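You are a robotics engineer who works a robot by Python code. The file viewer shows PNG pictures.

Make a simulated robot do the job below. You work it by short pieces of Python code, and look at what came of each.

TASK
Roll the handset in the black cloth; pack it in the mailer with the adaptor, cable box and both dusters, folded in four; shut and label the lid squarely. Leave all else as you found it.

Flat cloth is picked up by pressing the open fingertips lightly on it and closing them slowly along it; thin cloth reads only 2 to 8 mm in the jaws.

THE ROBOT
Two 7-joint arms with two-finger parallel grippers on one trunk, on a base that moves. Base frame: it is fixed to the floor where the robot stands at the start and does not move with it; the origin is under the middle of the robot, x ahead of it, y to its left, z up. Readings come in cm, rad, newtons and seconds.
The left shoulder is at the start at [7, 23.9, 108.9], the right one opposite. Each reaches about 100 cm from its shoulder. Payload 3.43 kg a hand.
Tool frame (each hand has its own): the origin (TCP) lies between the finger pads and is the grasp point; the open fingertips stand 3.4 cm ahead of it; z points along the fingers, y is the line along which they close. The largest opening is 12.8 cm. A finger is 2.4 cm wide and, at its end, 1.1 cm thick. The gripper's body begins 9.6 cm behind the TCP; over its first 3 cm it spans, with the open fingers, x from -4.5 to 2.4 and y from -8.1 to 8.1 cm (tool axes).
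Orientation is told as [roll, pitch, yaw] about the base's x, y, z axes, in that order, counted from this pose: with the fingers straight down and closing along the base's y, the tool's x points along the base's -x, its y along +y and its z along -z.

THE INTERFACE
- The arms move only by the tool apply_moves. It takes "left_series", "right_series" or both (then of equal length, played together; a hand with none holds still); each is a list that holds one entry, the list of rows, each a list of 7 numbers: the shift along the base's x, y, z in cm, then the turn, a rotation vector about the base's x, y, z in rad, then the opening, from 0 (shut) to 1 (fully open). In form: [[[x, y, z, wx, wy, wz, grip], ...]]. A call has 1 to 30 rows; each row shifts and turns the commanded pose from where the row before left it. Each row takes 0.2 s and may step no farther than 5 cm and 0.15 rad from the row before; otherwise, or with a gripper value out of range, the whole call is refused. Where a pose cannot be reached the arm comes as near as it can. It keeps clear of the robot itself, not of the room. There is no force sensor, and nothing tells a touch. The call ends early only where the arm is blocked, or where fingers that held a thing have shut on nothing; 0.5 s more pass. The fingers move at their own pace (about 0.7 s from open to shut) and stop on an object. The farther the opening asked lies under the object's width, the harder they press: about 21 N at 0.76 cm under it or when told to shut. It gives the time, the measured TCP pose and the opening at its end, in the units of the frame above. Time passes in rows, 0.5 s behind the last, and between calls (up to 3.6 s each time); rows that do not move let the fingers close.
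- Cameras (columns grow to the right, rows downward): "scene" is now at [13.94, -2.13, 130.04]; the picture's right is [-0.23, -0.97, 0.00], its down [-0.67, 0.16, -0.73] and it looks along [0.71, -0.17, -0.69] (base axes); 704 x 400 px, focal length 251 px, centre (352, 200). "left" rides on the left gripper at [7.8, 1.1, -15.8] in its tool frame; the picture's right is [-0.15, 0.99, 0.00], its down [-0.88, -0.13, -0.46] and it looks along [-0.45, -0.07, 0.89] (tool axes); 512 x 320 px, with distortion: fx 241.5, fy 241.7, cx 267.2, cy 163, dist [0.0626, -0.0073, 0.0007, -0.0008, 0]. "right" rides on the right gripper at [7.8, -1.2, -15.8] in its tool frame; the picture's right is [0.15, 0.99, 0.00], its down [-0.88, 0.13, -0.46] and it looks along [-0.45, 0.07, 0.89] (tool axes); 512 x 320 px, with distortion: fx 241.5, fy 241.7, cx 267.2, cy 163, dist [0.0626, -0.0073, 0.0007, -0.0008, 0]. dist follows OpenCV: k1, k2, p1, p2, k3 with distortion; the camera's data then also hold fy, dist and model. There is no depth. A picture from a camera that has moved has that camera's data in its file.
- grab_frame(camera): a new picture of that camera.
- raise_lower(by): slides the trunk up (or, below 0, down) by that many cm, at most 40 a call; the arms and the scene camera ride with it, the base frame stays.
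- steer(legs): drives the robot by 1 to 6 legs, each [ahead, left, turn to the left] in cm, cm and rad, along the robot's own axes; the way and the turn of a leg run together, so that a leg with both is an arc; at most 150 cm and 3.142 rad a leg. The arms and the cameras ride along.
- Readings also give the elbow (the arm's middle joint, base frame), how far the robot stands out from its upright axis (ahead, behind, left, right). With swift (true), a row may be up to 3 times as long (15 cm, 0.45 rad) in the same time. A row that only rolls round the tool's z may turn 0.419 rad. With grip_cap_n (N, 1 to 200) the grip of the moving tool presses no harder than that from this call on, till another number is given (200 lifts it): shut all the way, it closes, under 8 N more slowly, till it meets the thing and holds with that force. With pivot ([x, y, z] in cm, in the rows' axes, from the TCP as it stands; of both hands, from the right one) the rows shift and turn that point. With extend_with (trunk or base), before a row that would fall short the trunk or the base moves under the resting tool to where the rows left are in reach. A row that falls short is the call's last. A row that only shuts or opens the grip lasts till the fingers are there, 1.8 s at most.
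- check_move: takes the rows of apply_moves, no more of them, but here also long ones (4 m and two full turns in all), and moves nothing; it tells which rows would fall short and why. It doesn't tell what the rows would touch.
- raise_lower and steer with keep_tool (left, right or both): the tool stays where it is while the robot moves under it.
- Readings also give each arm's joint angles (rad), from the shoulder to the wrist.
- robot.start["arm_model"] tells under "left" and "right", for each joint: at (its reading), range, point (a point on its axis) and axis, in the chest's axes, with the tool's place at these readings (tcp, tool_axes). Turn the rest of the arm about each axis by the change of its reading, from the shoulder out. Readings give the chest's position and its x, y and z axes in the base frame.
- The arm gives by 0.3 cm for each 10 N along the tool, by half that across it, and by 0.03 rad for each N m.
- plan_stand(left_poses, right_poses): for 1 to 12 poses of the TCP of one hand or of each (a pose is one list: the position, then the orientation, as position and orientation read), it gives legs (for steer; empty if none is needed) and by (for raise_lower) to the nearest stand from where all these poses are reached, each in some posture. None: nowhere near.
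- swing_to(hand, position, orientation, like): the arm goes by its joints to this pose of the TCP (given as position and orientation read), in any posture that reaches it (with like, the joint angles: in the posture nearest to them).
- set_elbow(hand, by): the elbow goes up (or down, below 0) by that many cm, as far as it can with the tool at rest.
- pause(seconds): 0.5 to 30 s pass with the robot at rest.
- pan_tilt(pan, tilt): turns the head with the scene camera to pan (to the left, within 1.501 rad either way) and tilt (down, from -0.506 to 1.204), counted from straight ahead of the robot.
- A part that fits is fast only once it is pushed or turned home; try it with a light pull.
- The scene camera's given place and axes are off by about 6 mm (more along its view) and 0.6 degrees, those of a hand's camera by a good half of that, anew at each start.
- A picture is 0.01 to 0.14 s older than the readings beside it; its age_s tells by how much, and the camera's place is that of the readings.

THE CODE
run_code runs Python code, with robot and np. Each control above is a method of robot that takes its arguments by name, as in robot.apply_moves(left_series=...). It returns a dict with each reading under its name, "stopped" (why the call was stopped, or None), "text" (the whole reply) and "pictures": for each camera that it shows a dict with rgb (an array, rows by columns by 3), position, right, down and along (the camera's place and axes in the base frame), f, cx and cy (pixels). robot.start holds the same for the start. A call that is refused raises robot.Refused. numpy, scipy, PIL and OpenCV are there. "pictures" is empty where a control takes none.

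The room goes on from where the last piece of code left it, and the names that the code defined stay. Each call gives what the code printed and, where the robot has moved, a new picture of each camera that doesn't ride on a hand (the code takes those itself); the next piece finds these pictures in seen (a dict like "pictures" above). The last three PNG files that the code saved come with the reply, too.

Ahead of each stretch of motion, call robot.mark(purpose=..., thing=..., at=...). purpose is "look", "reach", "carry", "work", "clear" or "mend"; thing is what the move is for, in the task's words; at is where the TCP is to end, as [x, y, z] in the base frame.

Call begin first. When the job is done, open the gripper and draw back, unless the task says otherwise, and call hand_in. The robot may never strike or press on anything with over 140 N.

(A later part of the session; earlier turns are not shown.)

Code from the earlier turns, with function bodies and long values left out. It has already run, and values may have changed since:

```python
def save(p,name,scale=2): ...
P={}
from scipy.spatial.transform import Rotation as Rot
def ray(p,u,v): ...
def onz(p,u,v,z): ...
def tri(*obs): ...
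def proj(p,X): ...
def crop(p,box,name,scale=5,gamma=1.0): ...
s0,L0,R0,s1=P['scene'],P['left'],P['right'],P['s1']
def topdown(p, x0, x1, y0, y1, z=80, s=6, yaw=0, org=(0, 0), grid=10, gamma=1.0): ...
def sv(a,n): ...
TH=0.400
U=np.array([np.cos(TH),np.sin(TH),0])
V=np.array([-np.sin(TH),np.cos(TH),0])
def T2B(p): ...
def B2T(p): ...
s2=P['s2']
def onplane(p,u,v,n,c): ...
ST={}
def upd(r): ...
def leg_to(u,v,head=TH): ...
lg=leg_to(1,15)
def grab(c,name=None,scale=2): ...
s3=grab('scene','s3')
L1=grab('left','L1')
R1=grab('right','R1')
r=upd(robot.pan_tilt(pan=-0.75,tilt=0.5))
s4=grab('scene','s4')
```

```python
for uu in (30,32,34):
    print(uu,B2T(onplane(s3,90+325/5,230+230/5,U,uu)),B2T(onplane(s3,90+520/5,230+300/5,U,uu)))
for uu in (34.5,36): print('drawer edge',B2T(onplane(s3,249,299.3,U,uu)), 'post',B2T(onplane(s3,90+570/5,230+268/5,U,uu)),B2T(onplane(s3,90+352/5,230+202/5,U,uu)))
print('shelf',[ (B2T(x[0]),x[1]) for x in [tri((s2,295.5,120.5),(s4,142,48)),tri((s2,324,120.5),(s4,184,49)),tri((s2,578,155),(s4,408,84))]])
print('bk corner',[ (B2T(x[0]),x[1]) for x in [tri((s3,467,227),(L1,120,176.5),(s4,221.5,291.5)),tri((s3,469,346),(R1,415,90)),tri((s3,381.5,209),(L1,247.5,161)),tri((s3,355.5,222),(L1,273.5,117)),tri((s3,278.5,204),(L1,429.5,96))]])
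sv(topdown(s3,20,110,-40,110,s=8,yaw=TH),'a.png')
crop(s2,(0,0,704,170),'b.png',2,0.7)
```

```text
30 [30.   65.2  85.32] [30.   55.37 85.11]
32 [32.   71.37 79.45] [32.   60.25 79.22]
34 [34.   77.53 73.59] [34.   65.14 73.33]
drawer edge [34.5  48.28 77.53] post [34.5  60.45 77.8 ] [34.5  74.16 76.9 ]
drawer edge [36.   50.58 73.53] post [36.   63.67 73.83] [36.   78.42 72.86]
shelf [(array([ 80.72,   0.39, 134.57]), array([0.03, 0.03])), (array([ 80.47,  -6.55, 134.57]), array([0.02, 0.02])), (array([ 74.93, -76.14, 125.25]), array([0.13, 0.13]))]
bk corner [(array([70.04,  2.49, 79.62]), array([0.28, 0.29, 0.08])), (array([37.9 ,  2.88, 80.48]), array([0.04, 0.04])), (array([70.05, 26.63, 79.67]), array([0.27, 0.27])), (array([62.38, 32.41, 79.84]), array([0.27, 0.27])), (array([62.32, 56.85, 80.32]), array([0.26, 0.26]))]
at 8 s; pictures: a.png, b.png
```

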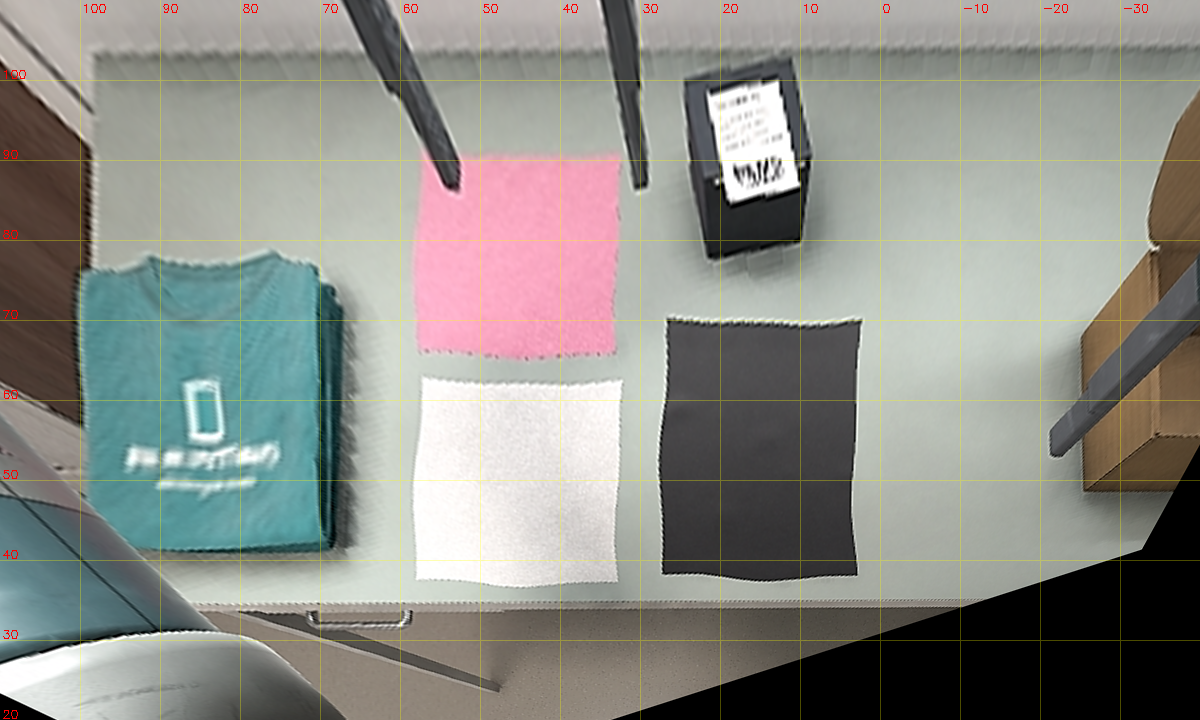

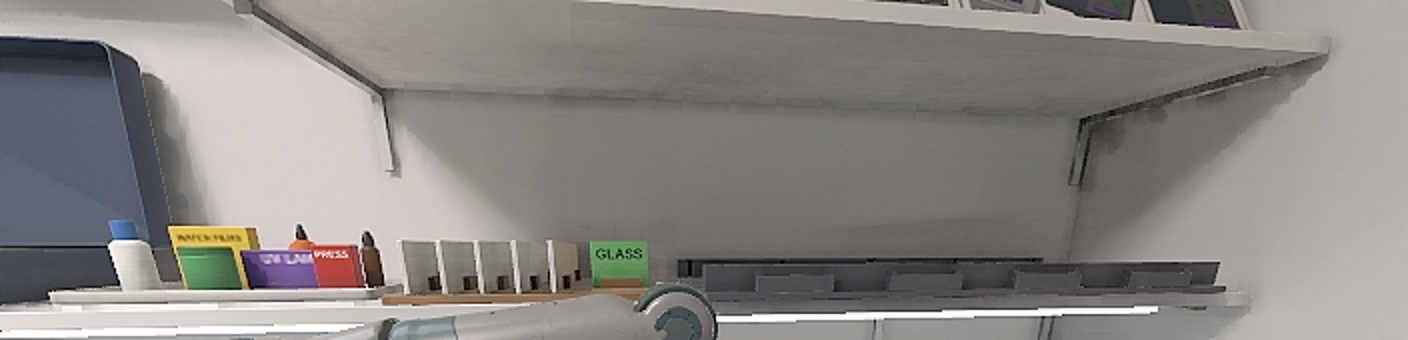

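```python
from scipy.interpolate import PchipInterpolator, CubicHermiteSpline
from scipy.spatial.transform import Slerp
R0=np.diag([-1.,1,-1]); RT=Rot.from_euler('z',TH).as_matrix()
def rz(a): return Rot.from_euler('z',a,degrees=True).as_matrix()
def ry(a): return Rot.from_euler('y',a,degrees=True).as_matrix()
def rx(a): return Rot.from_euler('x',a,degrees=True).as_matrix()
def ori2R(o): return RT.T@Rot.from_euler('xyz',o).as_matrix()@R0   # tool axes in table frame
def R2ori(R): return Rot.from_matrix(RT@R@R0).as_euler('xyz').tolist()
def down(yaw=0,fwd=0,side=0): # fingers down, turned by yaw; then tips leaned toward +u by fwd, toward +v by side
    return rx(side)@ry(-fwd)@rz(yaw)@R0
def meas(h): return B2T(ST[h+'_position']),ori2R(ST[h+'_orientation']),ST[h+'_opening']
CMD={}
def sync(hs=('left','right'),keepg=True):
    for h in hs:
        p,R,g=meas(h); CMD[h]=[p,R,CMD[h][2] if (h in CMD and keepg) else g]
sync()
def W(p=None,R=None,g=None,n=None,stop=False): return dict(p=None if p is None else np.array(p,float),R=R,g=g,n=n,stop=stop)
def plan(h,wps,vmax=4.0,wmax=0.12):
    p,R,g=CMD[h]; ps=[p];Rs=[R];gs=[g];ns=[];stops=[True];auto=[]
    for i,w in enumerate(wps):
        p2=ps[-1] if w['p'] is None else w['p'];R2=Rs[-1] if w['R'] is None else w['R'];g2=gs[-1] if w['g'] is None else w['g']
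        d=np.linalg.norm(p2-ps[-1]);a=Rot.from_matrix(R2@Rs[-1].T).magnitude()
        ns.append(w['n'] or max(1,int(np.ceil(max(d/vmax,a/wmax)*1.1+0.3)))); auto.append(w['n'] is None)
        ps.append(p2);Rs.append(R2);gs.append(g2);stops.append(w['stop'] or i==len(wps)-1)
    ps=np.array(ps)
    for it in range(200):
        t=np.r_[0,np.cumsum(ns)];tt=np.arange(t[-1]+1)
        def herm(y):
            y=np.array(y,float); d=PchipInterpolator(t,y,axis=0).derivative()(t)
            for k,s in enumerate(stops):
                if s:
                    d[k]=0
            if len(t)>1:
                d[0]=0.45*(y[1]-y[0])/ns[0]; d[-1]=0.3*(y[-1]-y[-2])/ns[-1]
            return CubicHermiteSpline(t,y,d,axis=0)(tt)
        Pp=herm(ps)
        an=np.r_[0,np.cumsum([Rot.from_matrix(Rs[k+1]@Rs[k].T).magnitude()+1e-6 for k in range(len(ns))])]
        Rr=Slerp(an,Rot.from_matrix(np.array(Rs)))(np.clip(herm(an),an[0],an[-1]))
        G=np.interp(tt,t,gs)
        dp=np.linalg.norm(np.diff(Pp,axis=0),axis=1);da=(Rr[1:]*Rr[:-1].inv()).magnitude()
        bad=np.where((dp>4.9)|(da>0.147))[0]
        if len(bad)==0: break
        ns[np.searchsorted(t,bad[0],side='right')-1]+=1
    return [(Pp[k],Rr[k].as_matrix(),G[k]) for k in range(1,len(tt))]
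def rows_of(h,tr):
    p,R,g=CMD[h];rows=[]
    for p2,R2,g2 in tr:
        rows.append([*(RT@(p2-p)),*(RT@Rot.from_matrix(R2@R.T).as_rotvec()),float(np.clip(g2/12.8,0,1))]);p,R=p2,R2
    return [[float(x) for x in r] for r in rows]
def rep():
    for h in('left','right'):
        p,R,g=meas(h);cp,cR,cg=CMD[h]
        print(f" {h}: p={p} err={p-cp} rot_err={np.degrees(Rot.from_matrix(R@cR.T).as_rotvec())} g={g} elbow={B2T(ST[h+'_elbow'])} q={ST[h+'_joint angles']}")
    x,y,hd=ST['robot x, y, heading'];print(' base',B2T([x,y,0])[:2],round(hd-TH,3),'chest z',ST['chest position'][2],'t',ST['time_s'])
def play(trs,quiet=False,**kw):
    n=max(len(t) for t in trs.values())
    for h in trs: trs[h]=trs[h]+[trs[h][-1]]*(n-len(trs[h]))
    nch=int(np.ceil(n/30)); sz=int(np.ceil(n/nch))
    for i in range(0,n,sz):
        a={h+'_series':[rows_of(h,t[i:i+sz])] for h,t in trs.items()}
        r=upd(robot.apply_moves(**a,**kw))
        for h,t in trs.items(): CMD[h]=list(t[i:i+sz][-1])
        if r['stopped']:
            print('STOPPED',r['stopped']);print(r['text'][:600]);rep();sync(list(trs));return False
    if not quiet: print('rows',n);rep()
    return True
def go(left=None,right=None,vmax=4.0,wmax=0.12,quiet=False,**kw):
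    return play({h:plan(h,w,vmax,wmax) for h,w in(('left',left),('right',right)) if w},quiet,**kw)
def chk(left=None,right=None,off=(0,0,0)):
    a={}
    for h,ws in(('left',left),('right',right)):
        if not ws: continue
        p,R,g=CMD[h];tr=[]
        for w in ws:
            p=p if w['p'] is None else w['p']-np.array(off);R=R if w['R'] is None else w['R'];g=g if w['g'] is None else w['g'];tr.append((p,R,g))
        a[h]=tr
    n=max(len(t) for t in a.values())
    r=robot.check_move(**{h+'_series':[rows_of(h,t+[t[-1]]*(n-len(t)))] for h,t in a.items()})
    print(r['text']);return r
def mark(purpose,thing,p): robot.mark(purpose=purpose,thing=thing,at=[round(float(x),1) for x in T2B(p)])
AM=robot.start['arm_model']
def fk(h,q):
    m=AM[h];R=np.eye(3);t=np.zeros(3);pts=[];ax=[]
    for i in range(7):
        a=np.array(m['axis'][i]);a=a/np.linalg.norm(a);c=np.array(m['point'][i])
        pts.append(R@c+t);ax.append(R@a)
        Ri=Rot.from_rotvec(a*(q[i]-m['at'][i])).as_matrix()
        t=R@(c-Ri@c)+t;R=R@Ri
    return R@np.array(m['tcp'])+t,R@np.array(m['tool_axes']).T,np.array(pts),np.array(ax)
def chest():
    return B2T(ST['chest position']),RT.T@np.array(ST['chest axes']).T
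for h in('left','right'):
    c,Rc=chest();p,R,pts,ax=fk(h,ST[h+'_joint angles']);print(h,Rc@p+c,meas(h)[0],np.degrees(Rot.from_matrix(Rc@R@meas(h)[1].T).as_rotvec()))
def handleR(a,cam_left=True):
    a=np.radians(a);z=np.array([np.cos(a),0,-np.sin(a)]);y=np.array([np.sin(a),0,np.cos(a)])*(1 if cam_left else -1)
    return np.stack([np.cross(y,z),y,z],1)
for st in [(0.6,15),(-12,35),(-25,40)]:
  for cl in(True,False):
    print('--',st,cl)
    off=(st[0]-0.6,st[1]-15,0);Rh=handleR(20,cl)
    chk(left=[W([20,66,95],Rot.from_matrix([CMD['left'][1],Rh]).mean().as_matrix()),W([22,70,78],Rh),W([32,70,74.5]),W([20,70,74.5]),W([6,70,74.5])],off=off)
```

```text
left [ 57.99  32.21 103.79] [ 58.35  32.13 103.62] [-0.06 -0.23  0.  ]
right [ 41.92 -16.47  98.82] [ 42.28 -16.53  98.6 ] [-0.02 -0.21 -0.04]
-- (0.6, 15) True
left hand would fall short: row 1, 2, 3, 4, 5 (row 1: joint 4 at its end (1 is at the shoulder); short by 28.2 cm and 0.524 rad; another posture of the arm reaches the last pose; with extend_with the robot looks for a place from which the rows are in reach)
-- (0.6, 15) False
left hand would fall short: row 1, 2, 3, 4, 5 (row 1: joint 4 at its end (1 is at the shoulder); short by 24.2 cm and 0.454 rad; another posture of the arm reaches the last pose; with extend_with the robot looks for a place from which the rows are in reach)
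-- (-12, 35) True
left hand would fall short: row 1, 2, 3, 4, 5 (row 1: joint 4 at its end (1 is at the shoulder); short by 12.9 cm and 0.401 rad; the last pose is in reach with the trunk moved by 5.0 cm; with extend_with the robot looks for a place from which the rows are in reach)
-- (-12, 35) False
left hand would fall short: row 1, 2, 3, 4, 5 (row 1: joint 4 at its end (1 is at the shoulder); short by 12.6 cm and 0.401 rad; the last pose is in reach with the trunk moved by 5.0 cm; with extend_with the robot looks for a place from which the rows are in reach)
-- (-25, 40) True
left hand would fall short: row 1, 2, 3, 4, 5 (row 1: joint 4 at its end (1 is at the shoulder); short by 3.2 cm and 0.175 rad; the last pose is in reach with the trunk moved by 5.0 cm; with extend_with the robot looks for a place from which the rows are in reach)
-- (-25, 40) False
left hand would fall short: row 1, 2, 3, 4, 5 (row 1: joint 4 at its end (1 is at the shoulder); short by 3.0 cm and 0.157 rad; the last pose is in reach with the trunk moved by 5.0 cm; with extend_with the robot looks for a place from which the rows are in reach)
at 8 s; pictures: scene
```

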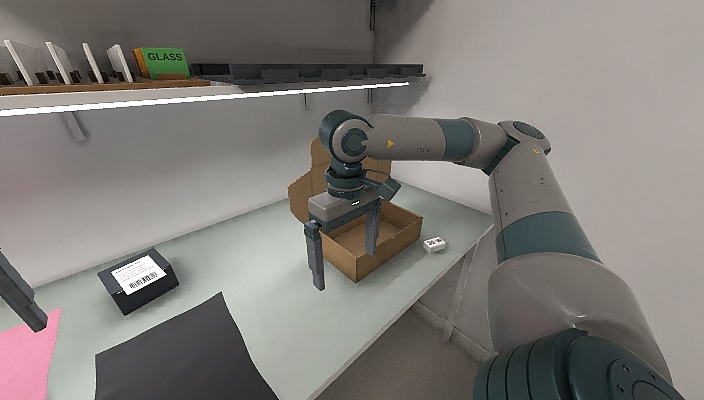

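```python
robot.mark(purpose="look", thing="handset and cable box", at=ST['left_position'])
r=upd(robot.pan_tilt(pan=1.5,tilt=0.4))
s5=grab('scene','s5')
```

```text
at 10 s; pictures: scene, s5.png
```

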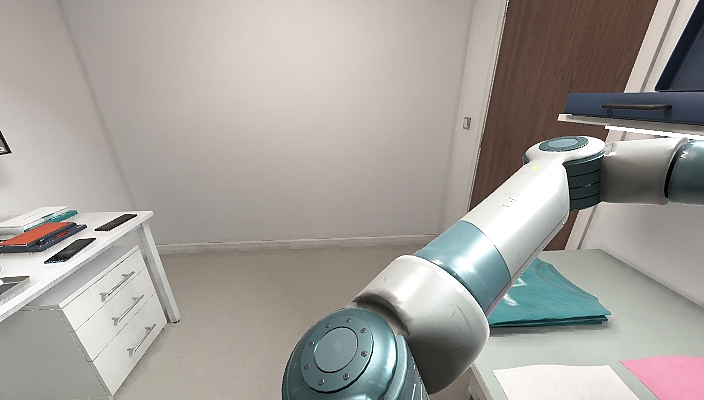

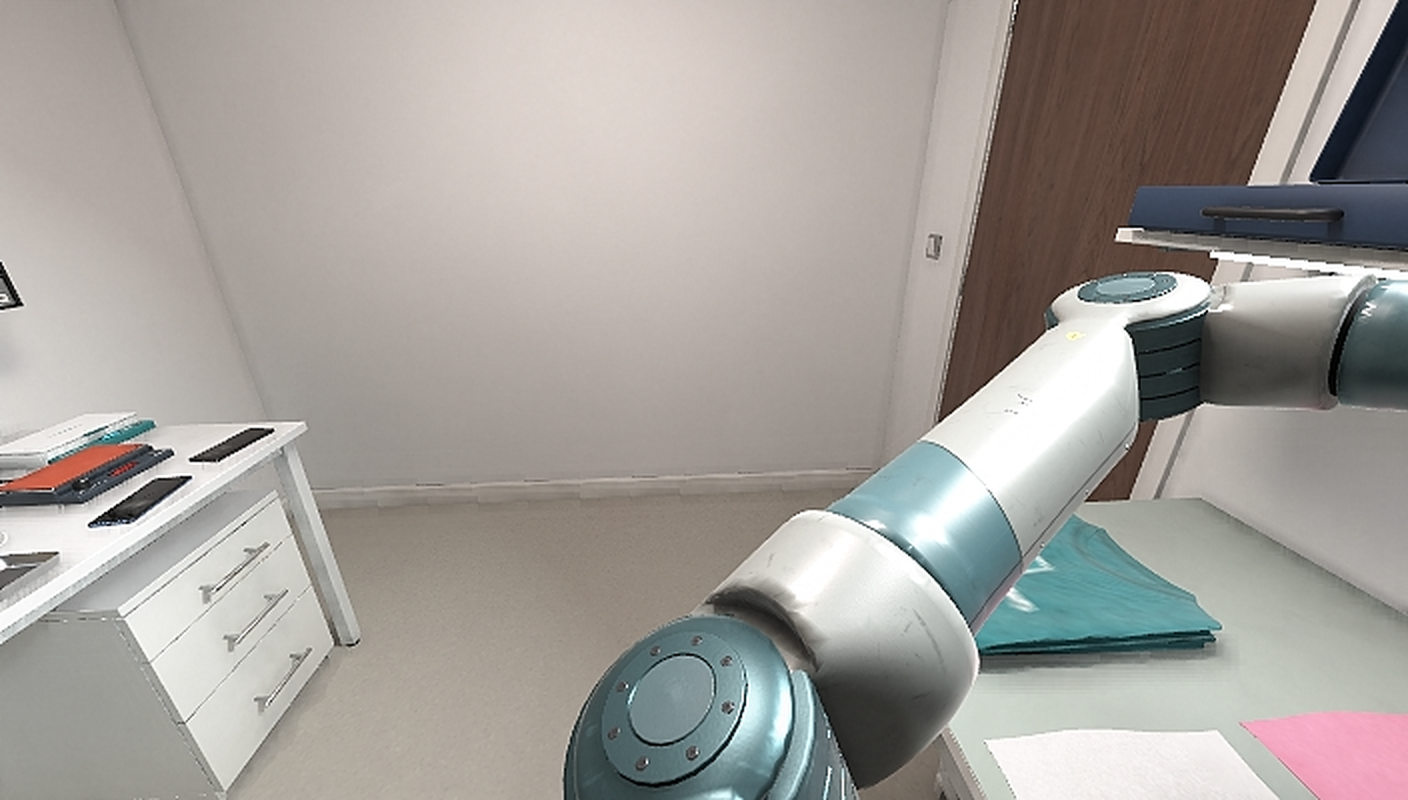

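```python
print(B2T(onz(s5,177,322,0)),B2T(onz(s5,111,399,0)),B2T(onz(s5,166,324,0)))
for z in(72,75,78): print(B2T(onz(s5,153,211,z)),B2T(onz(s5,0,310,z)))
crop(s5,(0,180,200,330),'a.png',6)
crop(s5,(440,330,540,400),'b.png',8)
```

```text
[-97.81 148.79   0.  ] [-103.81  105.22    0.  ] [-103.89  147.67    0.  ]
[-99.4  161.97  72.  ] [-99.    90.07  72.  ]
[-94.22 155.26  75.  ] [-93.84  86.88  75.  ]
[-89.03 148.56  78.  ] [-88.67  83.68  78.  ]
at 10 s; pictures: a.png, b.png
```

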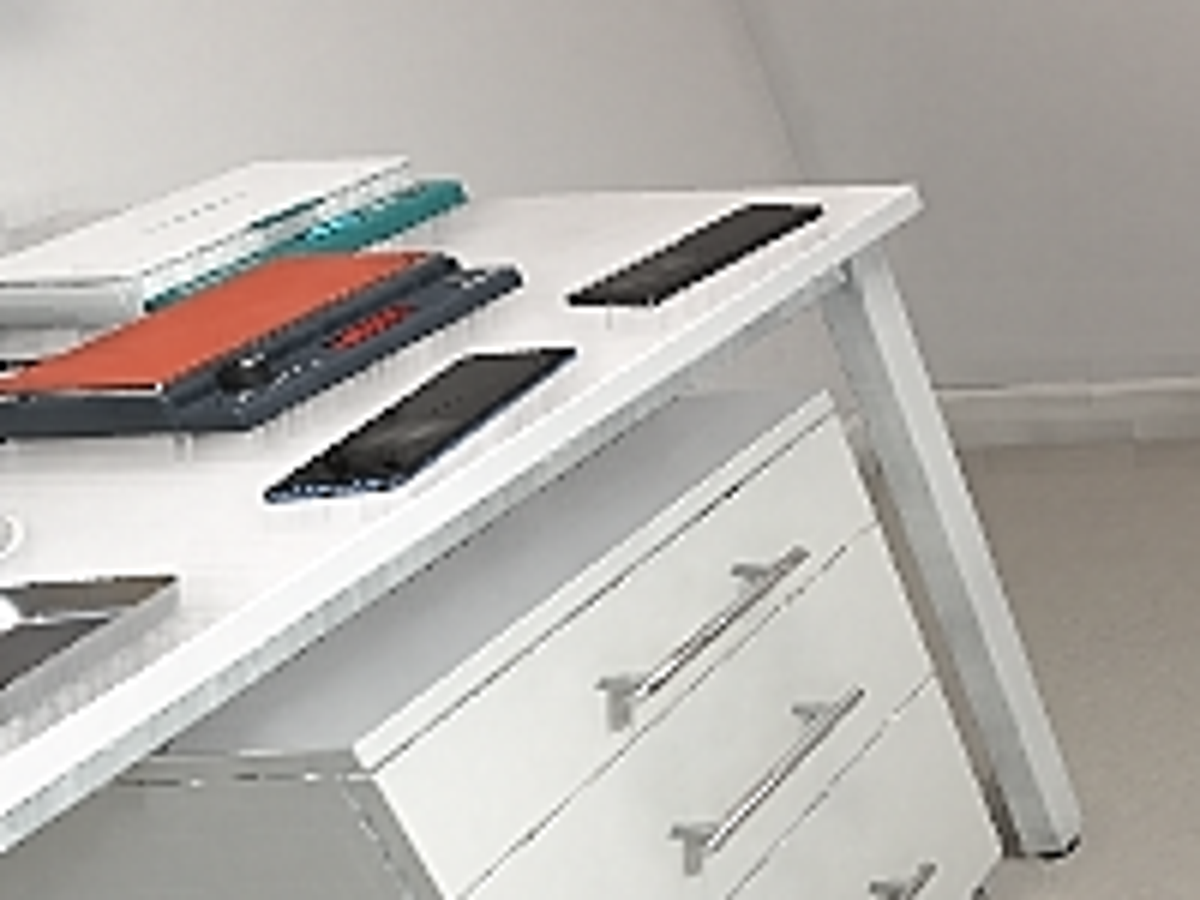

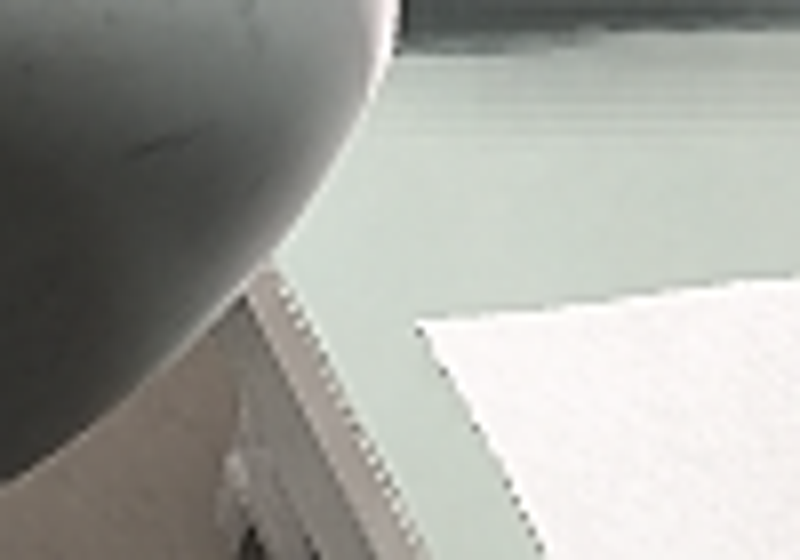

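```python
for st in [(-28,45),(-34,48),(-40,50)]:
  for cl in(True,False):
    print('--',st,cl)
    p0,Rl,g=CMD['left'];Rh=handleR(20,cl)
    off=(st[0]-0.6,st[1]-15,0)
    chk(left=[W([20,st[1]+20,88],Rot.from_matrix([Rl,Rh]).mean().as_matrix()),W([22,70,78],Rh),W([32,70,74.5]),W([20,70,74.5]),W([12,70,74.5]),W([6,70,74.5])],off=off)
  chk(right=[W([20,60,95],down(0)),W([20,70,72],down(0))],off=off)
```

```text
-- (-28, 45) True
left hand would fall short: row 1, 2, 3, 5, 6 (row 1: joint 4 at its end (1 is at the shoulder); short by 1.0 cm and 0.052 rad; the last pose is in reach with the trunk moved by 5.0 cm; with extend_with the robot looks for a place from which the rows are in reach)
-- (-28, 45) False
left hand would fall short: row 1, 2, 3, 5, 6 (row 1: joint 4 at its end (1 is at the shoulder); short by 2.5 cm and 0.122 rad; the last pose is in reach with the trunk moved by 5.0 cm; with extend_with the robot looks for a place from which the rows are in reach)
right hand would fall short: row 1, 2 (row 1: the arm would meet the other arm; short by 1.9 cm and 0.0 rad; another posture of the arm reaches the last pose; with extend_with the robot looks for a place from which the rows are in reach)
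-- (-34, 48) True
left hand would fall short: row 6 (row 6: joint 4 at its end (1 is at the shoulder); short by 5.6 cm and 0.0 rad; the last pose is in reach with the trunk moved by 5.0 cm; with extend_with the robot looks for a place from which the rows are in reach)
-- (-34, 48) False
left hand would fall short: row 6 (row 6: joint 4 at its end (1 is at the shoulder); short by 5.6 cm and 0.0 rad; the last pose is in reach with the trunk moved by 5.0 cm; with extend_with the robot looks for a place from which the rows are in reach)
right hand would fall short: row 1, 2 (row 1: the arm would meet the other arm; short by 5.0 cm and 0.0 rad; another posture of the arm reaches the last pose; with extend_with the robot looks for a place from which the rows are in reach)
-- (-40, 50) True
every row is in reach
-- (-40, 50) False
every row is in reach
right hand would fall short: row 1, 2 (row 1: the arm would meet the other arm; short by 5.4 cm and 0.0 rad; another posture of the arm reaches the last pose; with extend_with the robot looks for a place from which the rows are in reach)
at 10 s; pictures: scene
```

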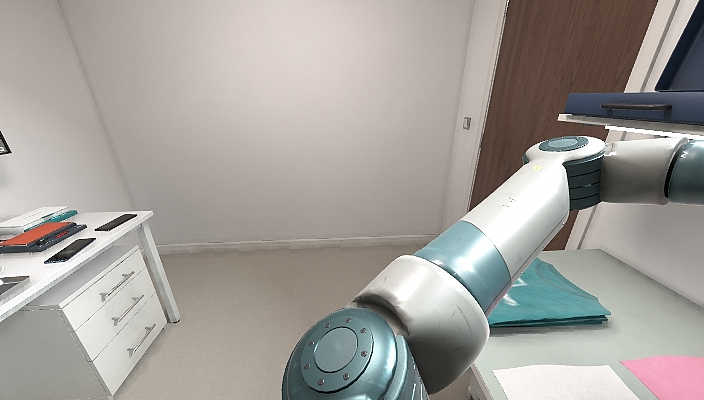

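```python
mark("reach","drawer (handset, cable box)",[19,67,103.6])
r=upd(robot.pan_tilt(pan=0.15,tilt=0.75))
r=upd(robot.steer(legs=[leg_to(-39,50)])); print(r['stopped']); sync(); rep()
s6=grab('scene','s6'); L2=grab('left','L2')
```

```text
None
 left: p=[ 19.33  66.83 103.65] err=[0. 0. 0.] rot_err=[0. 0. 0.] g=12.8 elbow=[  3.23  96.24 121.7 ] q=[1.925, 0.613, -1.573, 1.759, 1.892, -1.71, 1.169]
 right: p=[ 2.53 18.41 98.63] err=[0. 0. 0.] rot_err=[0. 0. 0.] g=12.8 elbow=[-13.13 -11.28 117.  ] q=[1.984, 1.15, -1.613, 2.323, -1.218, 1.696, -1.948]
 base [-38.86  50.62] -0.005 chest z 108.88 t 15.9
at 16 s; pictures: scene, s6.png, L2.png
```

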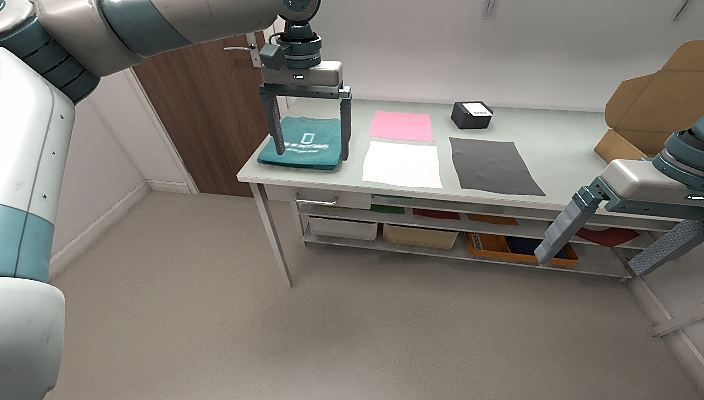

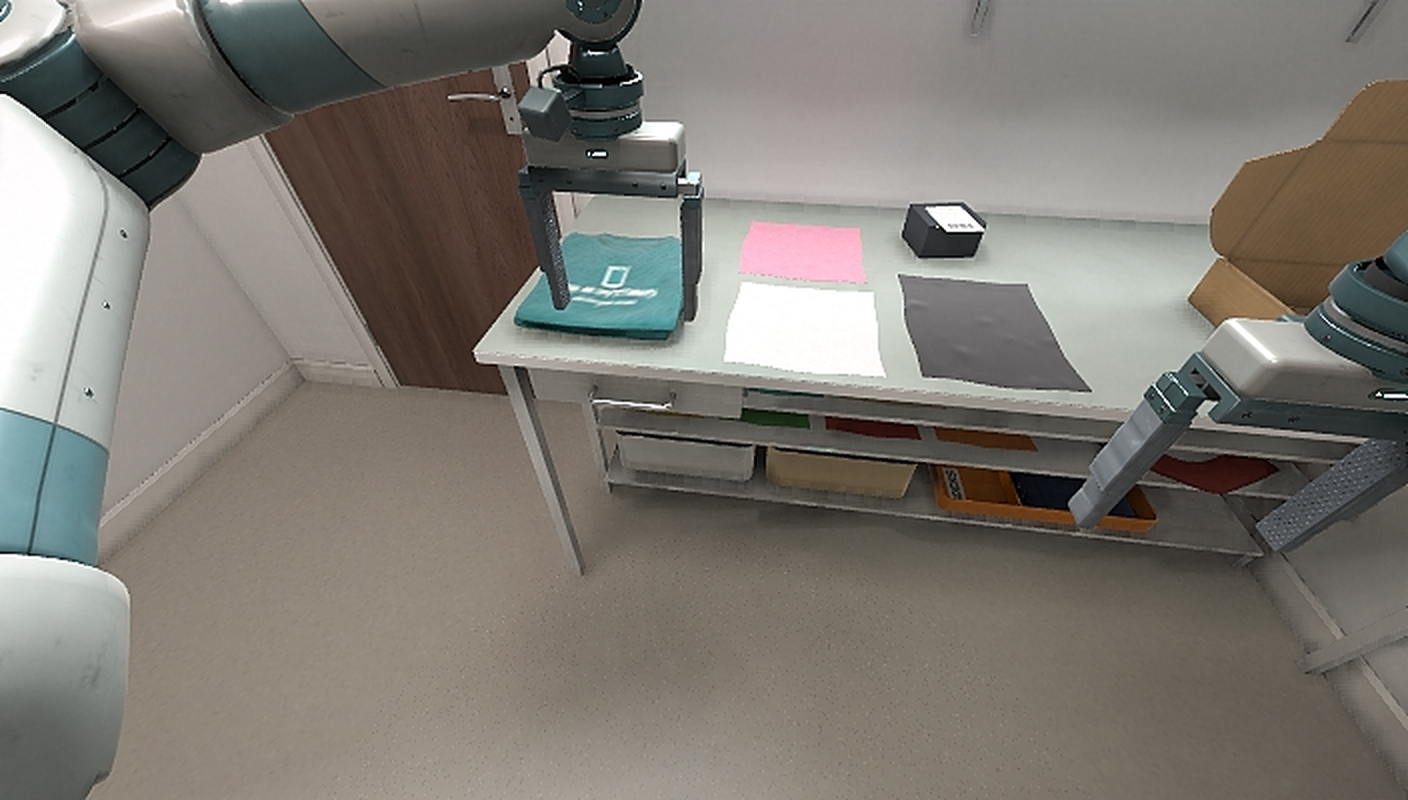

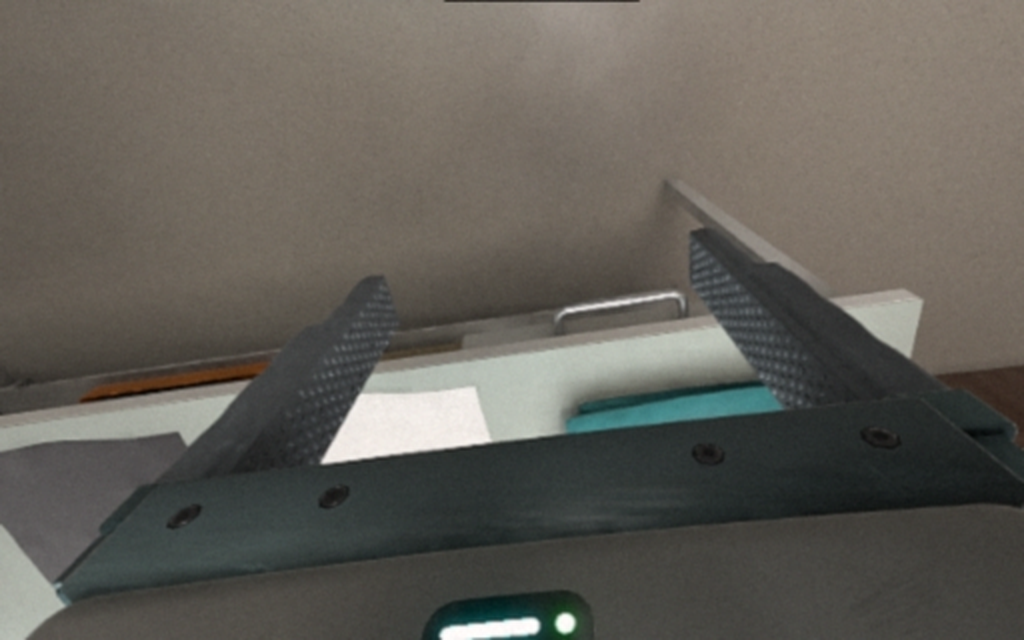

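```python
crop(s6,(250,170,390,230),'a.png',8); crop(L2,(220,130,360,190),'b.png',8)
def TT(*o):
    X,e=tri(*o); return B2T(X),e
print(TT((s6,297.5,201),(L2,341,147.5),(s3,155,276)))
print(TT((s6,334.5,203.5),(L2,280,156),(s3,194,290)))
print(TT((s6,370,209),(L2,231.5,168)))
print(TT((s6,237,175.5),(L2,461,150)))
```

```text
(array([34.93, 80.16, 70.74]), array([0.82, 0.6 , 0.25]))
(array([34.85, 66.91, 71.05]), array([0.53, 0.43, 0.14]))
(array([38.85, 54.63, 66.02]), array([0.18, 0.18]))
(array([34.05, 98.12, 80.22]), array([0.24, 0.24]))
at 16 s; pictures: a.png, b.png
```

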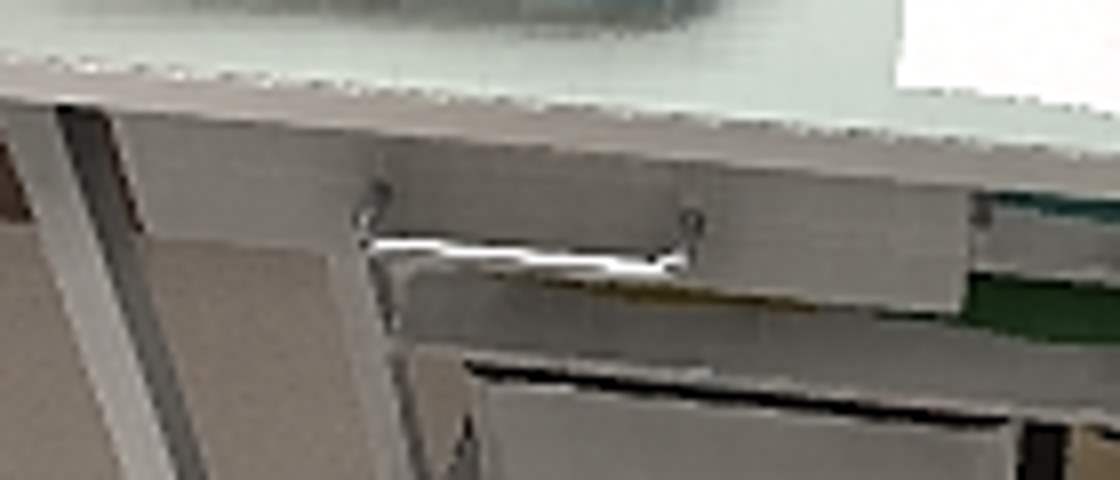

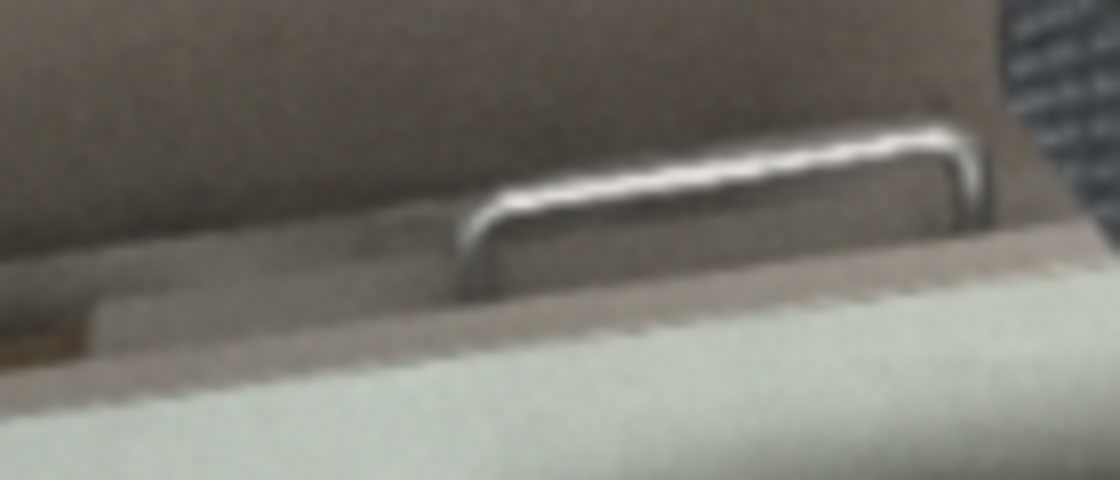

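```python
def ik(h,p,R,q0,c=None,Rc=None,it=60,pull=0.0):
    if c is None: c,Rc=chest()
    pt=Rc.T@(np.array(p)-c);Rt=Rc.T@R;q=np.array(q0,float);rg=np.array(AM[h]['range'])
    for k in range(it):
        x,Rx,pts,ax=fk(h,q)
        e=np.r_[(pt-x)/30,Rot.from_matrix(Rt@Rx.T).as_rotvec()]
        if np.linalg.norm(e)<1e-4: break
        J=np.vstack([np.cross(ax,x-pts).T/30,ax.T])
        Ji=J.T@np.linalg.inv(J@J.T+1e-3*np.eye(6))
        m=0.3; g=np.maximum(0,rg[:,0]+m-q)-np.maximum(0,q-rg[:,1]+m)
        dq=Ji@e+(np.eye(7)-Ji@J)@g*0.3
        q=np.clip(q+dq*min(1,0.3/np.abs(dq).max()),rg[:,0],rg[:,1])
    return q,np.linalg.norm(e[:3])*30,np.linalg.norm(e[3:]),pts@Rc.T+c
def simtr(h,tr,q=None,c=None,Rc=None,every=4):
    q=ST[h+'_joint angles'] if q is None else q
    for k,(p,R,g) in enumerate(tr):
        q,ep,er,pts=ik(h,p,R,q,c,Rc)
        if k%every==0 or k==len(tr)-1: print(k,p,q,round(ep,1),round(er,2),'el',pts[3],'wr',pts[5])
    return q
for cl in(True,False):
    print(cl);simtr('left',plan('left',[W([24,73.5,73.7],handleR(15,cl),5),W([33.5,73.5,71.3]),W([8,73.5,71.3])]))
```

```text
True
0 [ 19.44  67.02 102.82] [ 1.92  0.61 -1.59  1.77  1.85 -1.7   1.14] 0.0 0.0 el [  3.43  96.09 121.43] wr [ 18.72  66.35 126.41]
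4 [19.87 68.4  97.55] [ 1.89  0.61 -1.68  1.99  1.54 -1.67  1.04] 0.0 0.0 el [  3.74  96.19 120.32] wr [ 13.56  63.84 119.83]
8 [20.46 70.29 90.29] [ 1.82  0.61 -1.91  2.27  0.97 -1.66  0.96] 0.0 0.0 el [  4.54  96.33 117.08] wr [  6.13  63.82 107.9 ]
12 [21.42 72.13 82.62] [ 1.69  0.6  -2.27  2.35  0.24 -1.68  0.86] 0.0 0.0 el [  5.2   96.64 111.26] wr [ 1.02 68.02 93.74]
16 [22.95 73.32 76.07] [ 1.46  0.69 -2.34  2.2  -0.29 -1.58  0.64] 0.0 0.0 el [  2.6   99.86 102.84] wr [ 0.35 72.71 82.81]
20 [31.16 73.5  71.7 ] [ 1.39  0.65 -2.28  1.89 -0.34 -1.34  0.66] 0.0 0.0 el [  3.32  98.12 100.45] wr [ 8.37 73.51 77.82]
24 [26.1 73.5 71.3] [ 1.35  0.68 -2.29  2.02 -0.39 -1.46  0.64] 0.0 0.0 el [ 2.13 99.35 99.2 ] wr [ 3.31 73.51 77.42]
28 [ 9.83 73.5  71.3 ] [ 1.08  0.78 -2.28  2.35 -0.68 -1.79  0.45] 0.0 0.0 el [ -3.9  102.67  91.94] wr [-12.97  73.51  77.42]
29 [ 8.  73.5 71.3] [ 1.03  0.79 -2.25  2.37 -0.73 -1.82  0.41] 0.0 0.0 el [ -5.26 103.14  90.62] wr [-14.79  73.51  77.42]
False
0 [ 19.44  67.02 102.82] [ 1.91  0.63 -1.58  1.78  1.86 -1.67  1.2 ] 0.0 0.0 el [  2.94  97.12 120.96] wr [ 18.73  67.72 126.41]
4 [19.87 68.4  97.55] [ 1.82  0.82 -1.58  2.03  1.61 -1.37  1.55] 0.0 0.0 el [ -0.75 103.46 116.57] wr [ 13.57  73.   119.83]
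8 [20.46 70.29 90.29] [ 1.58  1.   -1.62  2.31  0.93 -1.11  2.2 ] 0.0 0.0 el [ -5.39 108.58 109.04] wr [  6.13  76.82 107.88]
12 [21.42 72.13 82.62] [ 1.13  1.   -1.56  2.37  0.07 -1.2   2.83] 0.0 0.0 el [ -7.95 108.62  97.77] wr [ 1.02 76.27 93.72]
16 [22.95 73.32 76.07] [ 0.4   0.78 -0.94  2.2  -0.39 -1.15  2.8 ] 0.0 0.0 el [-17.05 102.82  80.04] wr [ 0.34 73.95 82.79]
20 [31.16 73.5  71.7 ] [ 0.38  0.61 -0.79  1.89 -0.43 -0.92  2.76] 0.0 0.0 el [-15.72  97.16  76.03] wr [ 8.37 73.5  77.81]
24 [26.1 73.5 71.3] [ 0.26  0.63 -0.75  2.02 -0.48 -0.95  2.74] 0.0 0.0 el [-20.01  97.84  74.74] wr [ 3.31 73.5  77.41]
28 [ 9.83 73.5  71.3 ] [-0.13  0.7  -0.71  2.35 -0.74 -1.05  2.77] 0.0 0.0 el [-33.37 100.32  74.62] wr [-12.97  73.5   77.41]
29 [ 8.  73.5 71.3] [-0.18  0.7  -0.7   2.37 -0.78 -1.04  2.78] 0.0 0.0 el [-35.19 100.34  74.78] wr [-14.8   73.5   77.41]
at 16 s; pictures: none, as the robot has not moved
```

```python
mark("reach","drawer handle",[27,73.5,73.0])
go(left=[W([27,73.5,73.0],handleR(15,True),4.5)],wmax=0.135)
L3=grab('left','L3')
print(proj(L3,[T2B([34.9,66.9,71]),T2B([34.9,80.1,71])])*2)
```

```text
rows 18
 left: p=[27.01 73.6  73.07] err=[0.01 0.1  0.07] rot_err=[ 0.    0.11 -0.01] g=4.52 elbow=[  0.63 101.14  98.8 ] q=[1.321, 0.737, -2.18, 2.044, -0.387, -1.414, 0.541]
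 right: p=[ 2.56 18.42 98.61] err=[ 0.04  0.01 -0.02] rot_err=[0. 0. 0.] g=12.8 elbow=[-13.   -11.22 117.  ] q=[1.984, 1.148, -1.614, 2.323, -1.218, 1.696, -1.948]
 base [-38.85  50.63] -0.005 chest z 108.89 t 20.6
[[551.   358.43]
 [512.38 109.85]]
at 21 s; pictures: scene, L3.png
```

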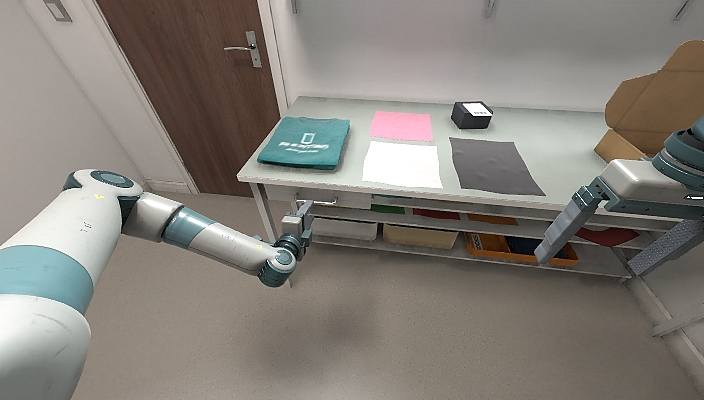

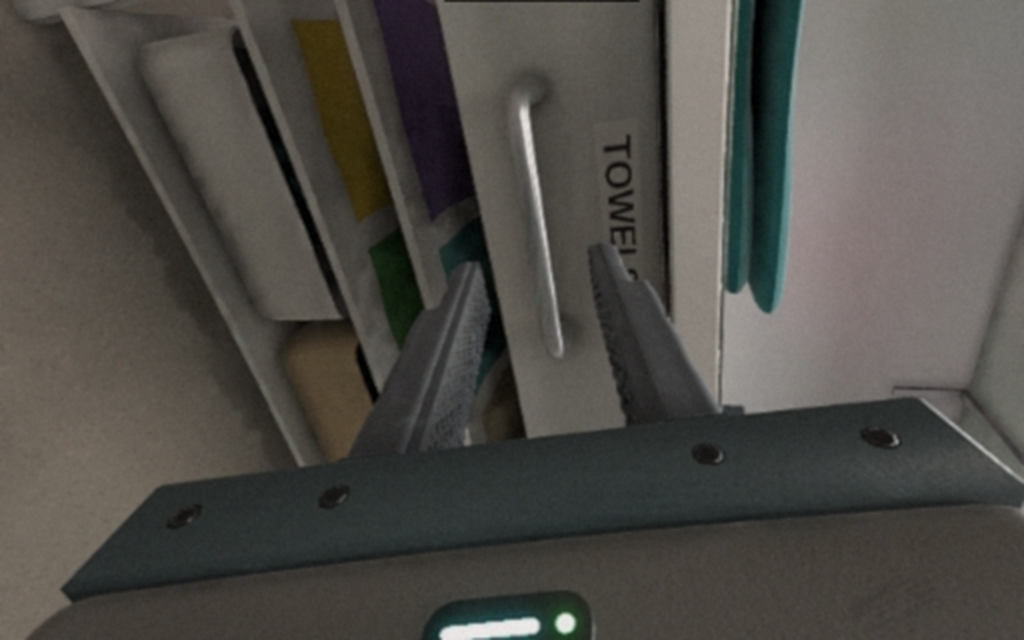

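```python
robot.mark(purpose="look", thing="handset and cable box", at=ST['left_position'])
r=upd(robot.pan_tilt(pan=-1.5,tilt=0.45))
s7=grab('scene','s7')
ims=[topdown(p,60,110,-95,-5,s=6,yaw=TH) for p in (s0,s2,s4,s6)]
sv(np.vstack([np.hstack(ims[:2]),np.hstack(ims[2:])]),'a.png')
crop(s6,(290,185,680,290),'b.png',4,0.7)
```

```text
at 23 s; pictures: scene, s7.png, a.png, b.png
```

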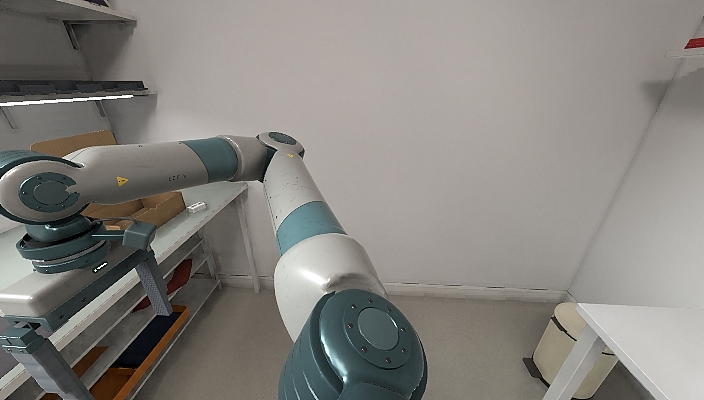

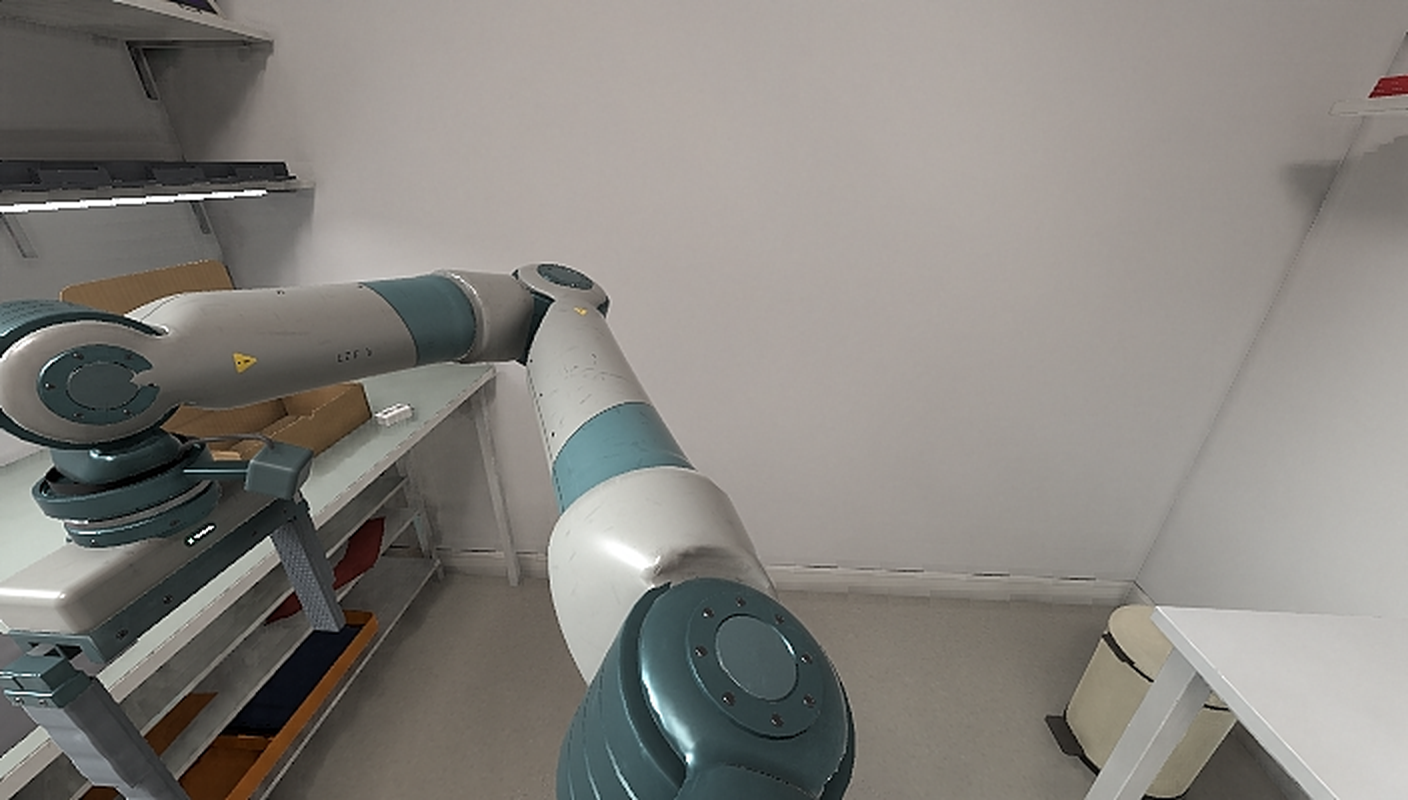

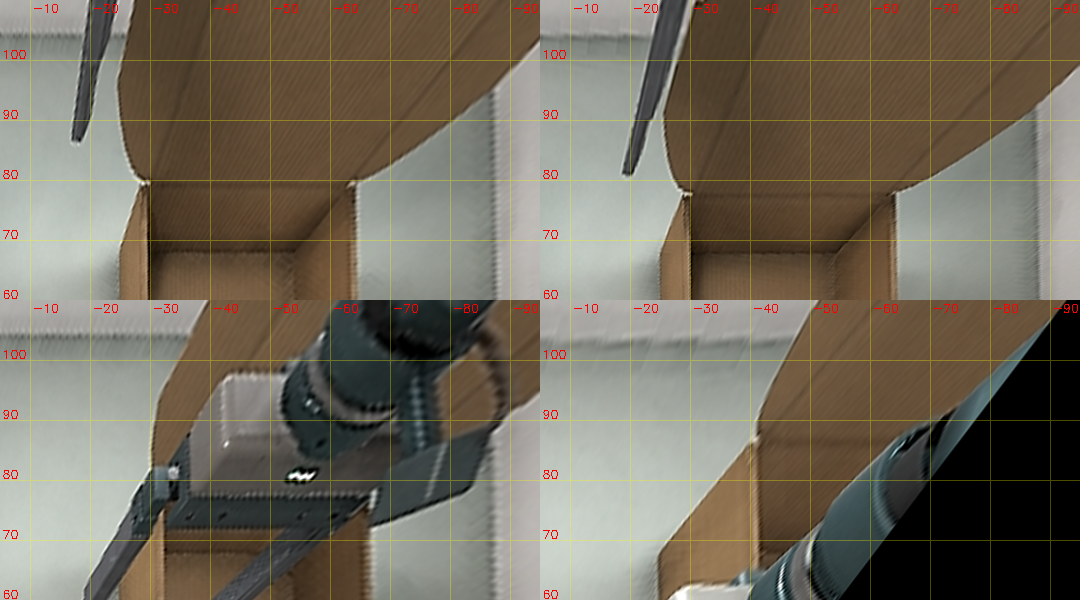

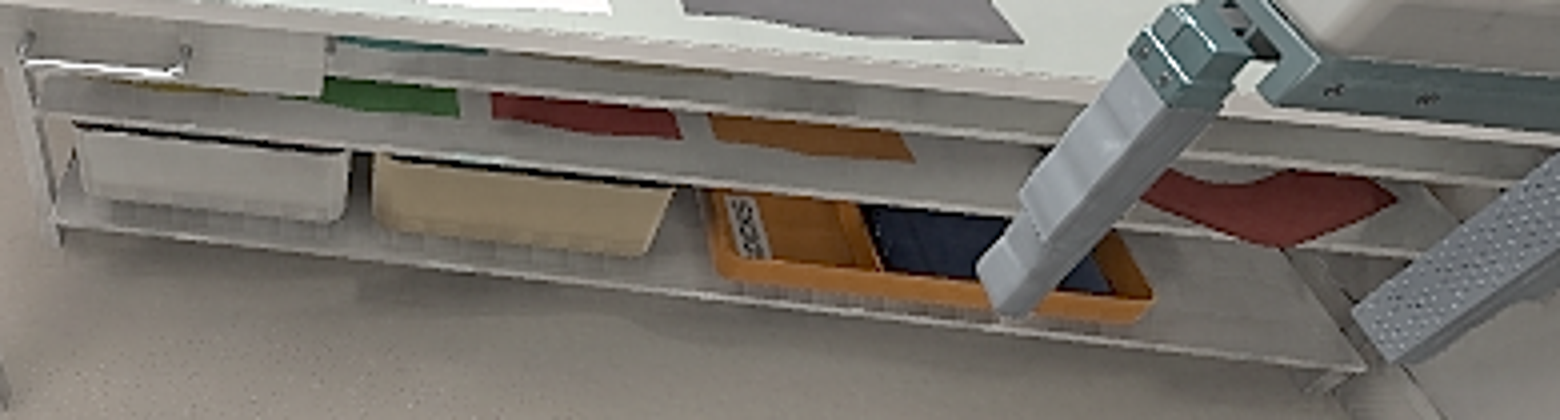

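```python
mark("look","handset and cable box",[-36,120,73])
r=upd(robot.pan_tilt(pan=1.5,tilt=0.45))
r=upd(robot.steer(legs=[[0,0,1.25]])); print(r['stopped']); sync(); rep()
s8=grab('scene','s8')
```

```text
None
 left: p=[-40.46 120.07  73.07] err=[0. 0. 0.] rot_err=[0. 0. 0.] g=4.52 elbow=[-74.75 103.37  98.8 ] q=[1.321, 0.737, -2.18, 2.044, -0.387, -1.414, 0.539]
 right: p=[ 4.56 79.96 98.62] err=[0. 0. 0.] rot_err=[0. 0. 0.] g=12.8 elbow=[ 28.02  56.01 117.  ] q=[1.984, 1.148, -1.614, 2.321, -1.218, 1.696, -1.948]
 base [-38.48  50.58] 1.255 chest z 108.89 t 29.1
at 29 s; pictures: scene, s8.png
```

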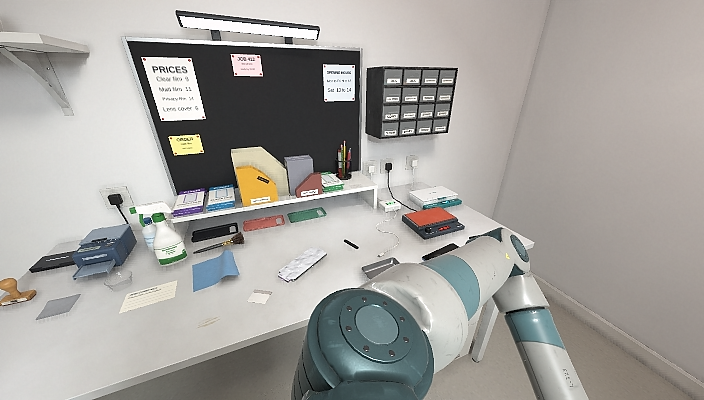

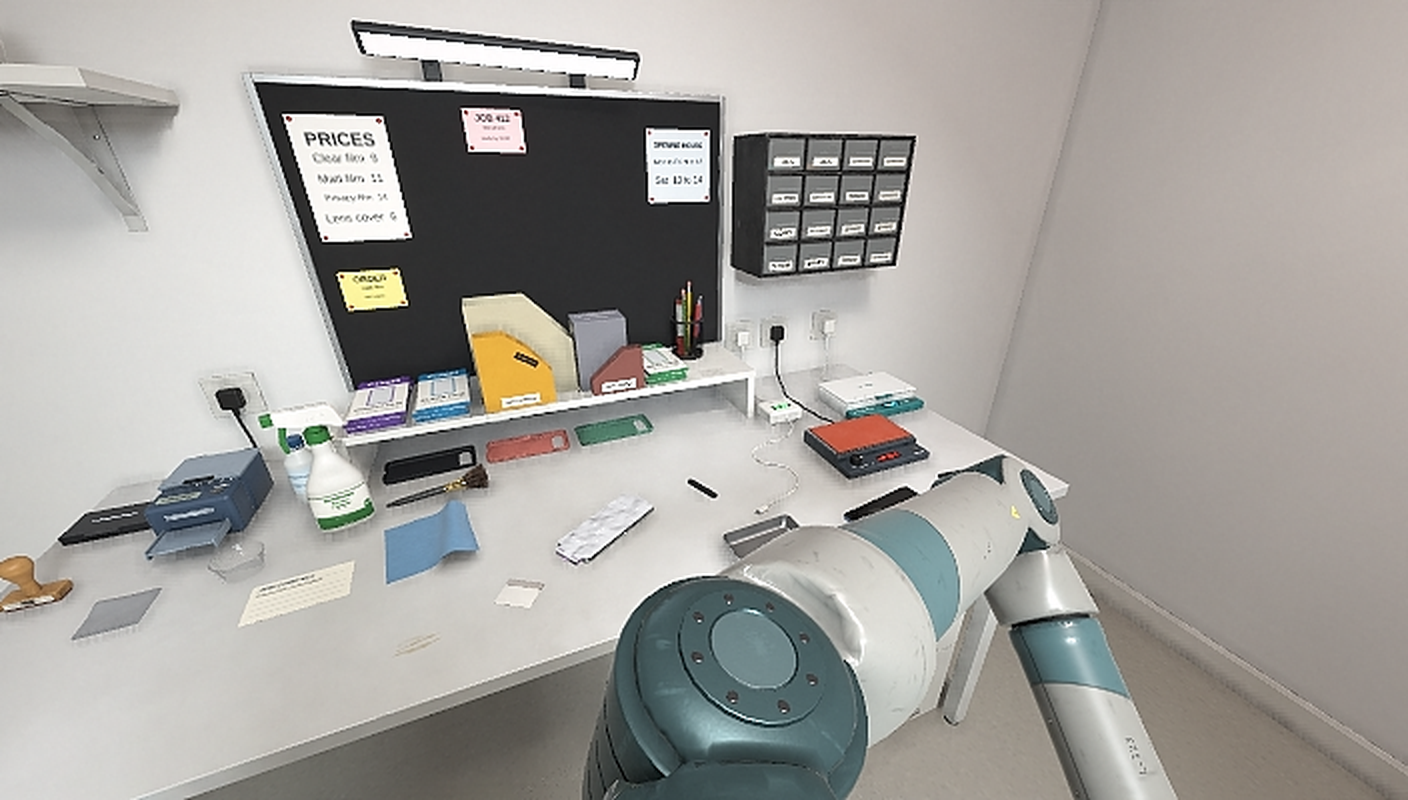

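```python
crop(s8,(0,180,260,340),'a.png',5); crop(s8,(230,140,490,300),'b.png',5); crop(s2,(440,0,704,60),'c.png',5,0.7)
```

```text
at 29 s; pictures: a.png, b.png, c.png
```

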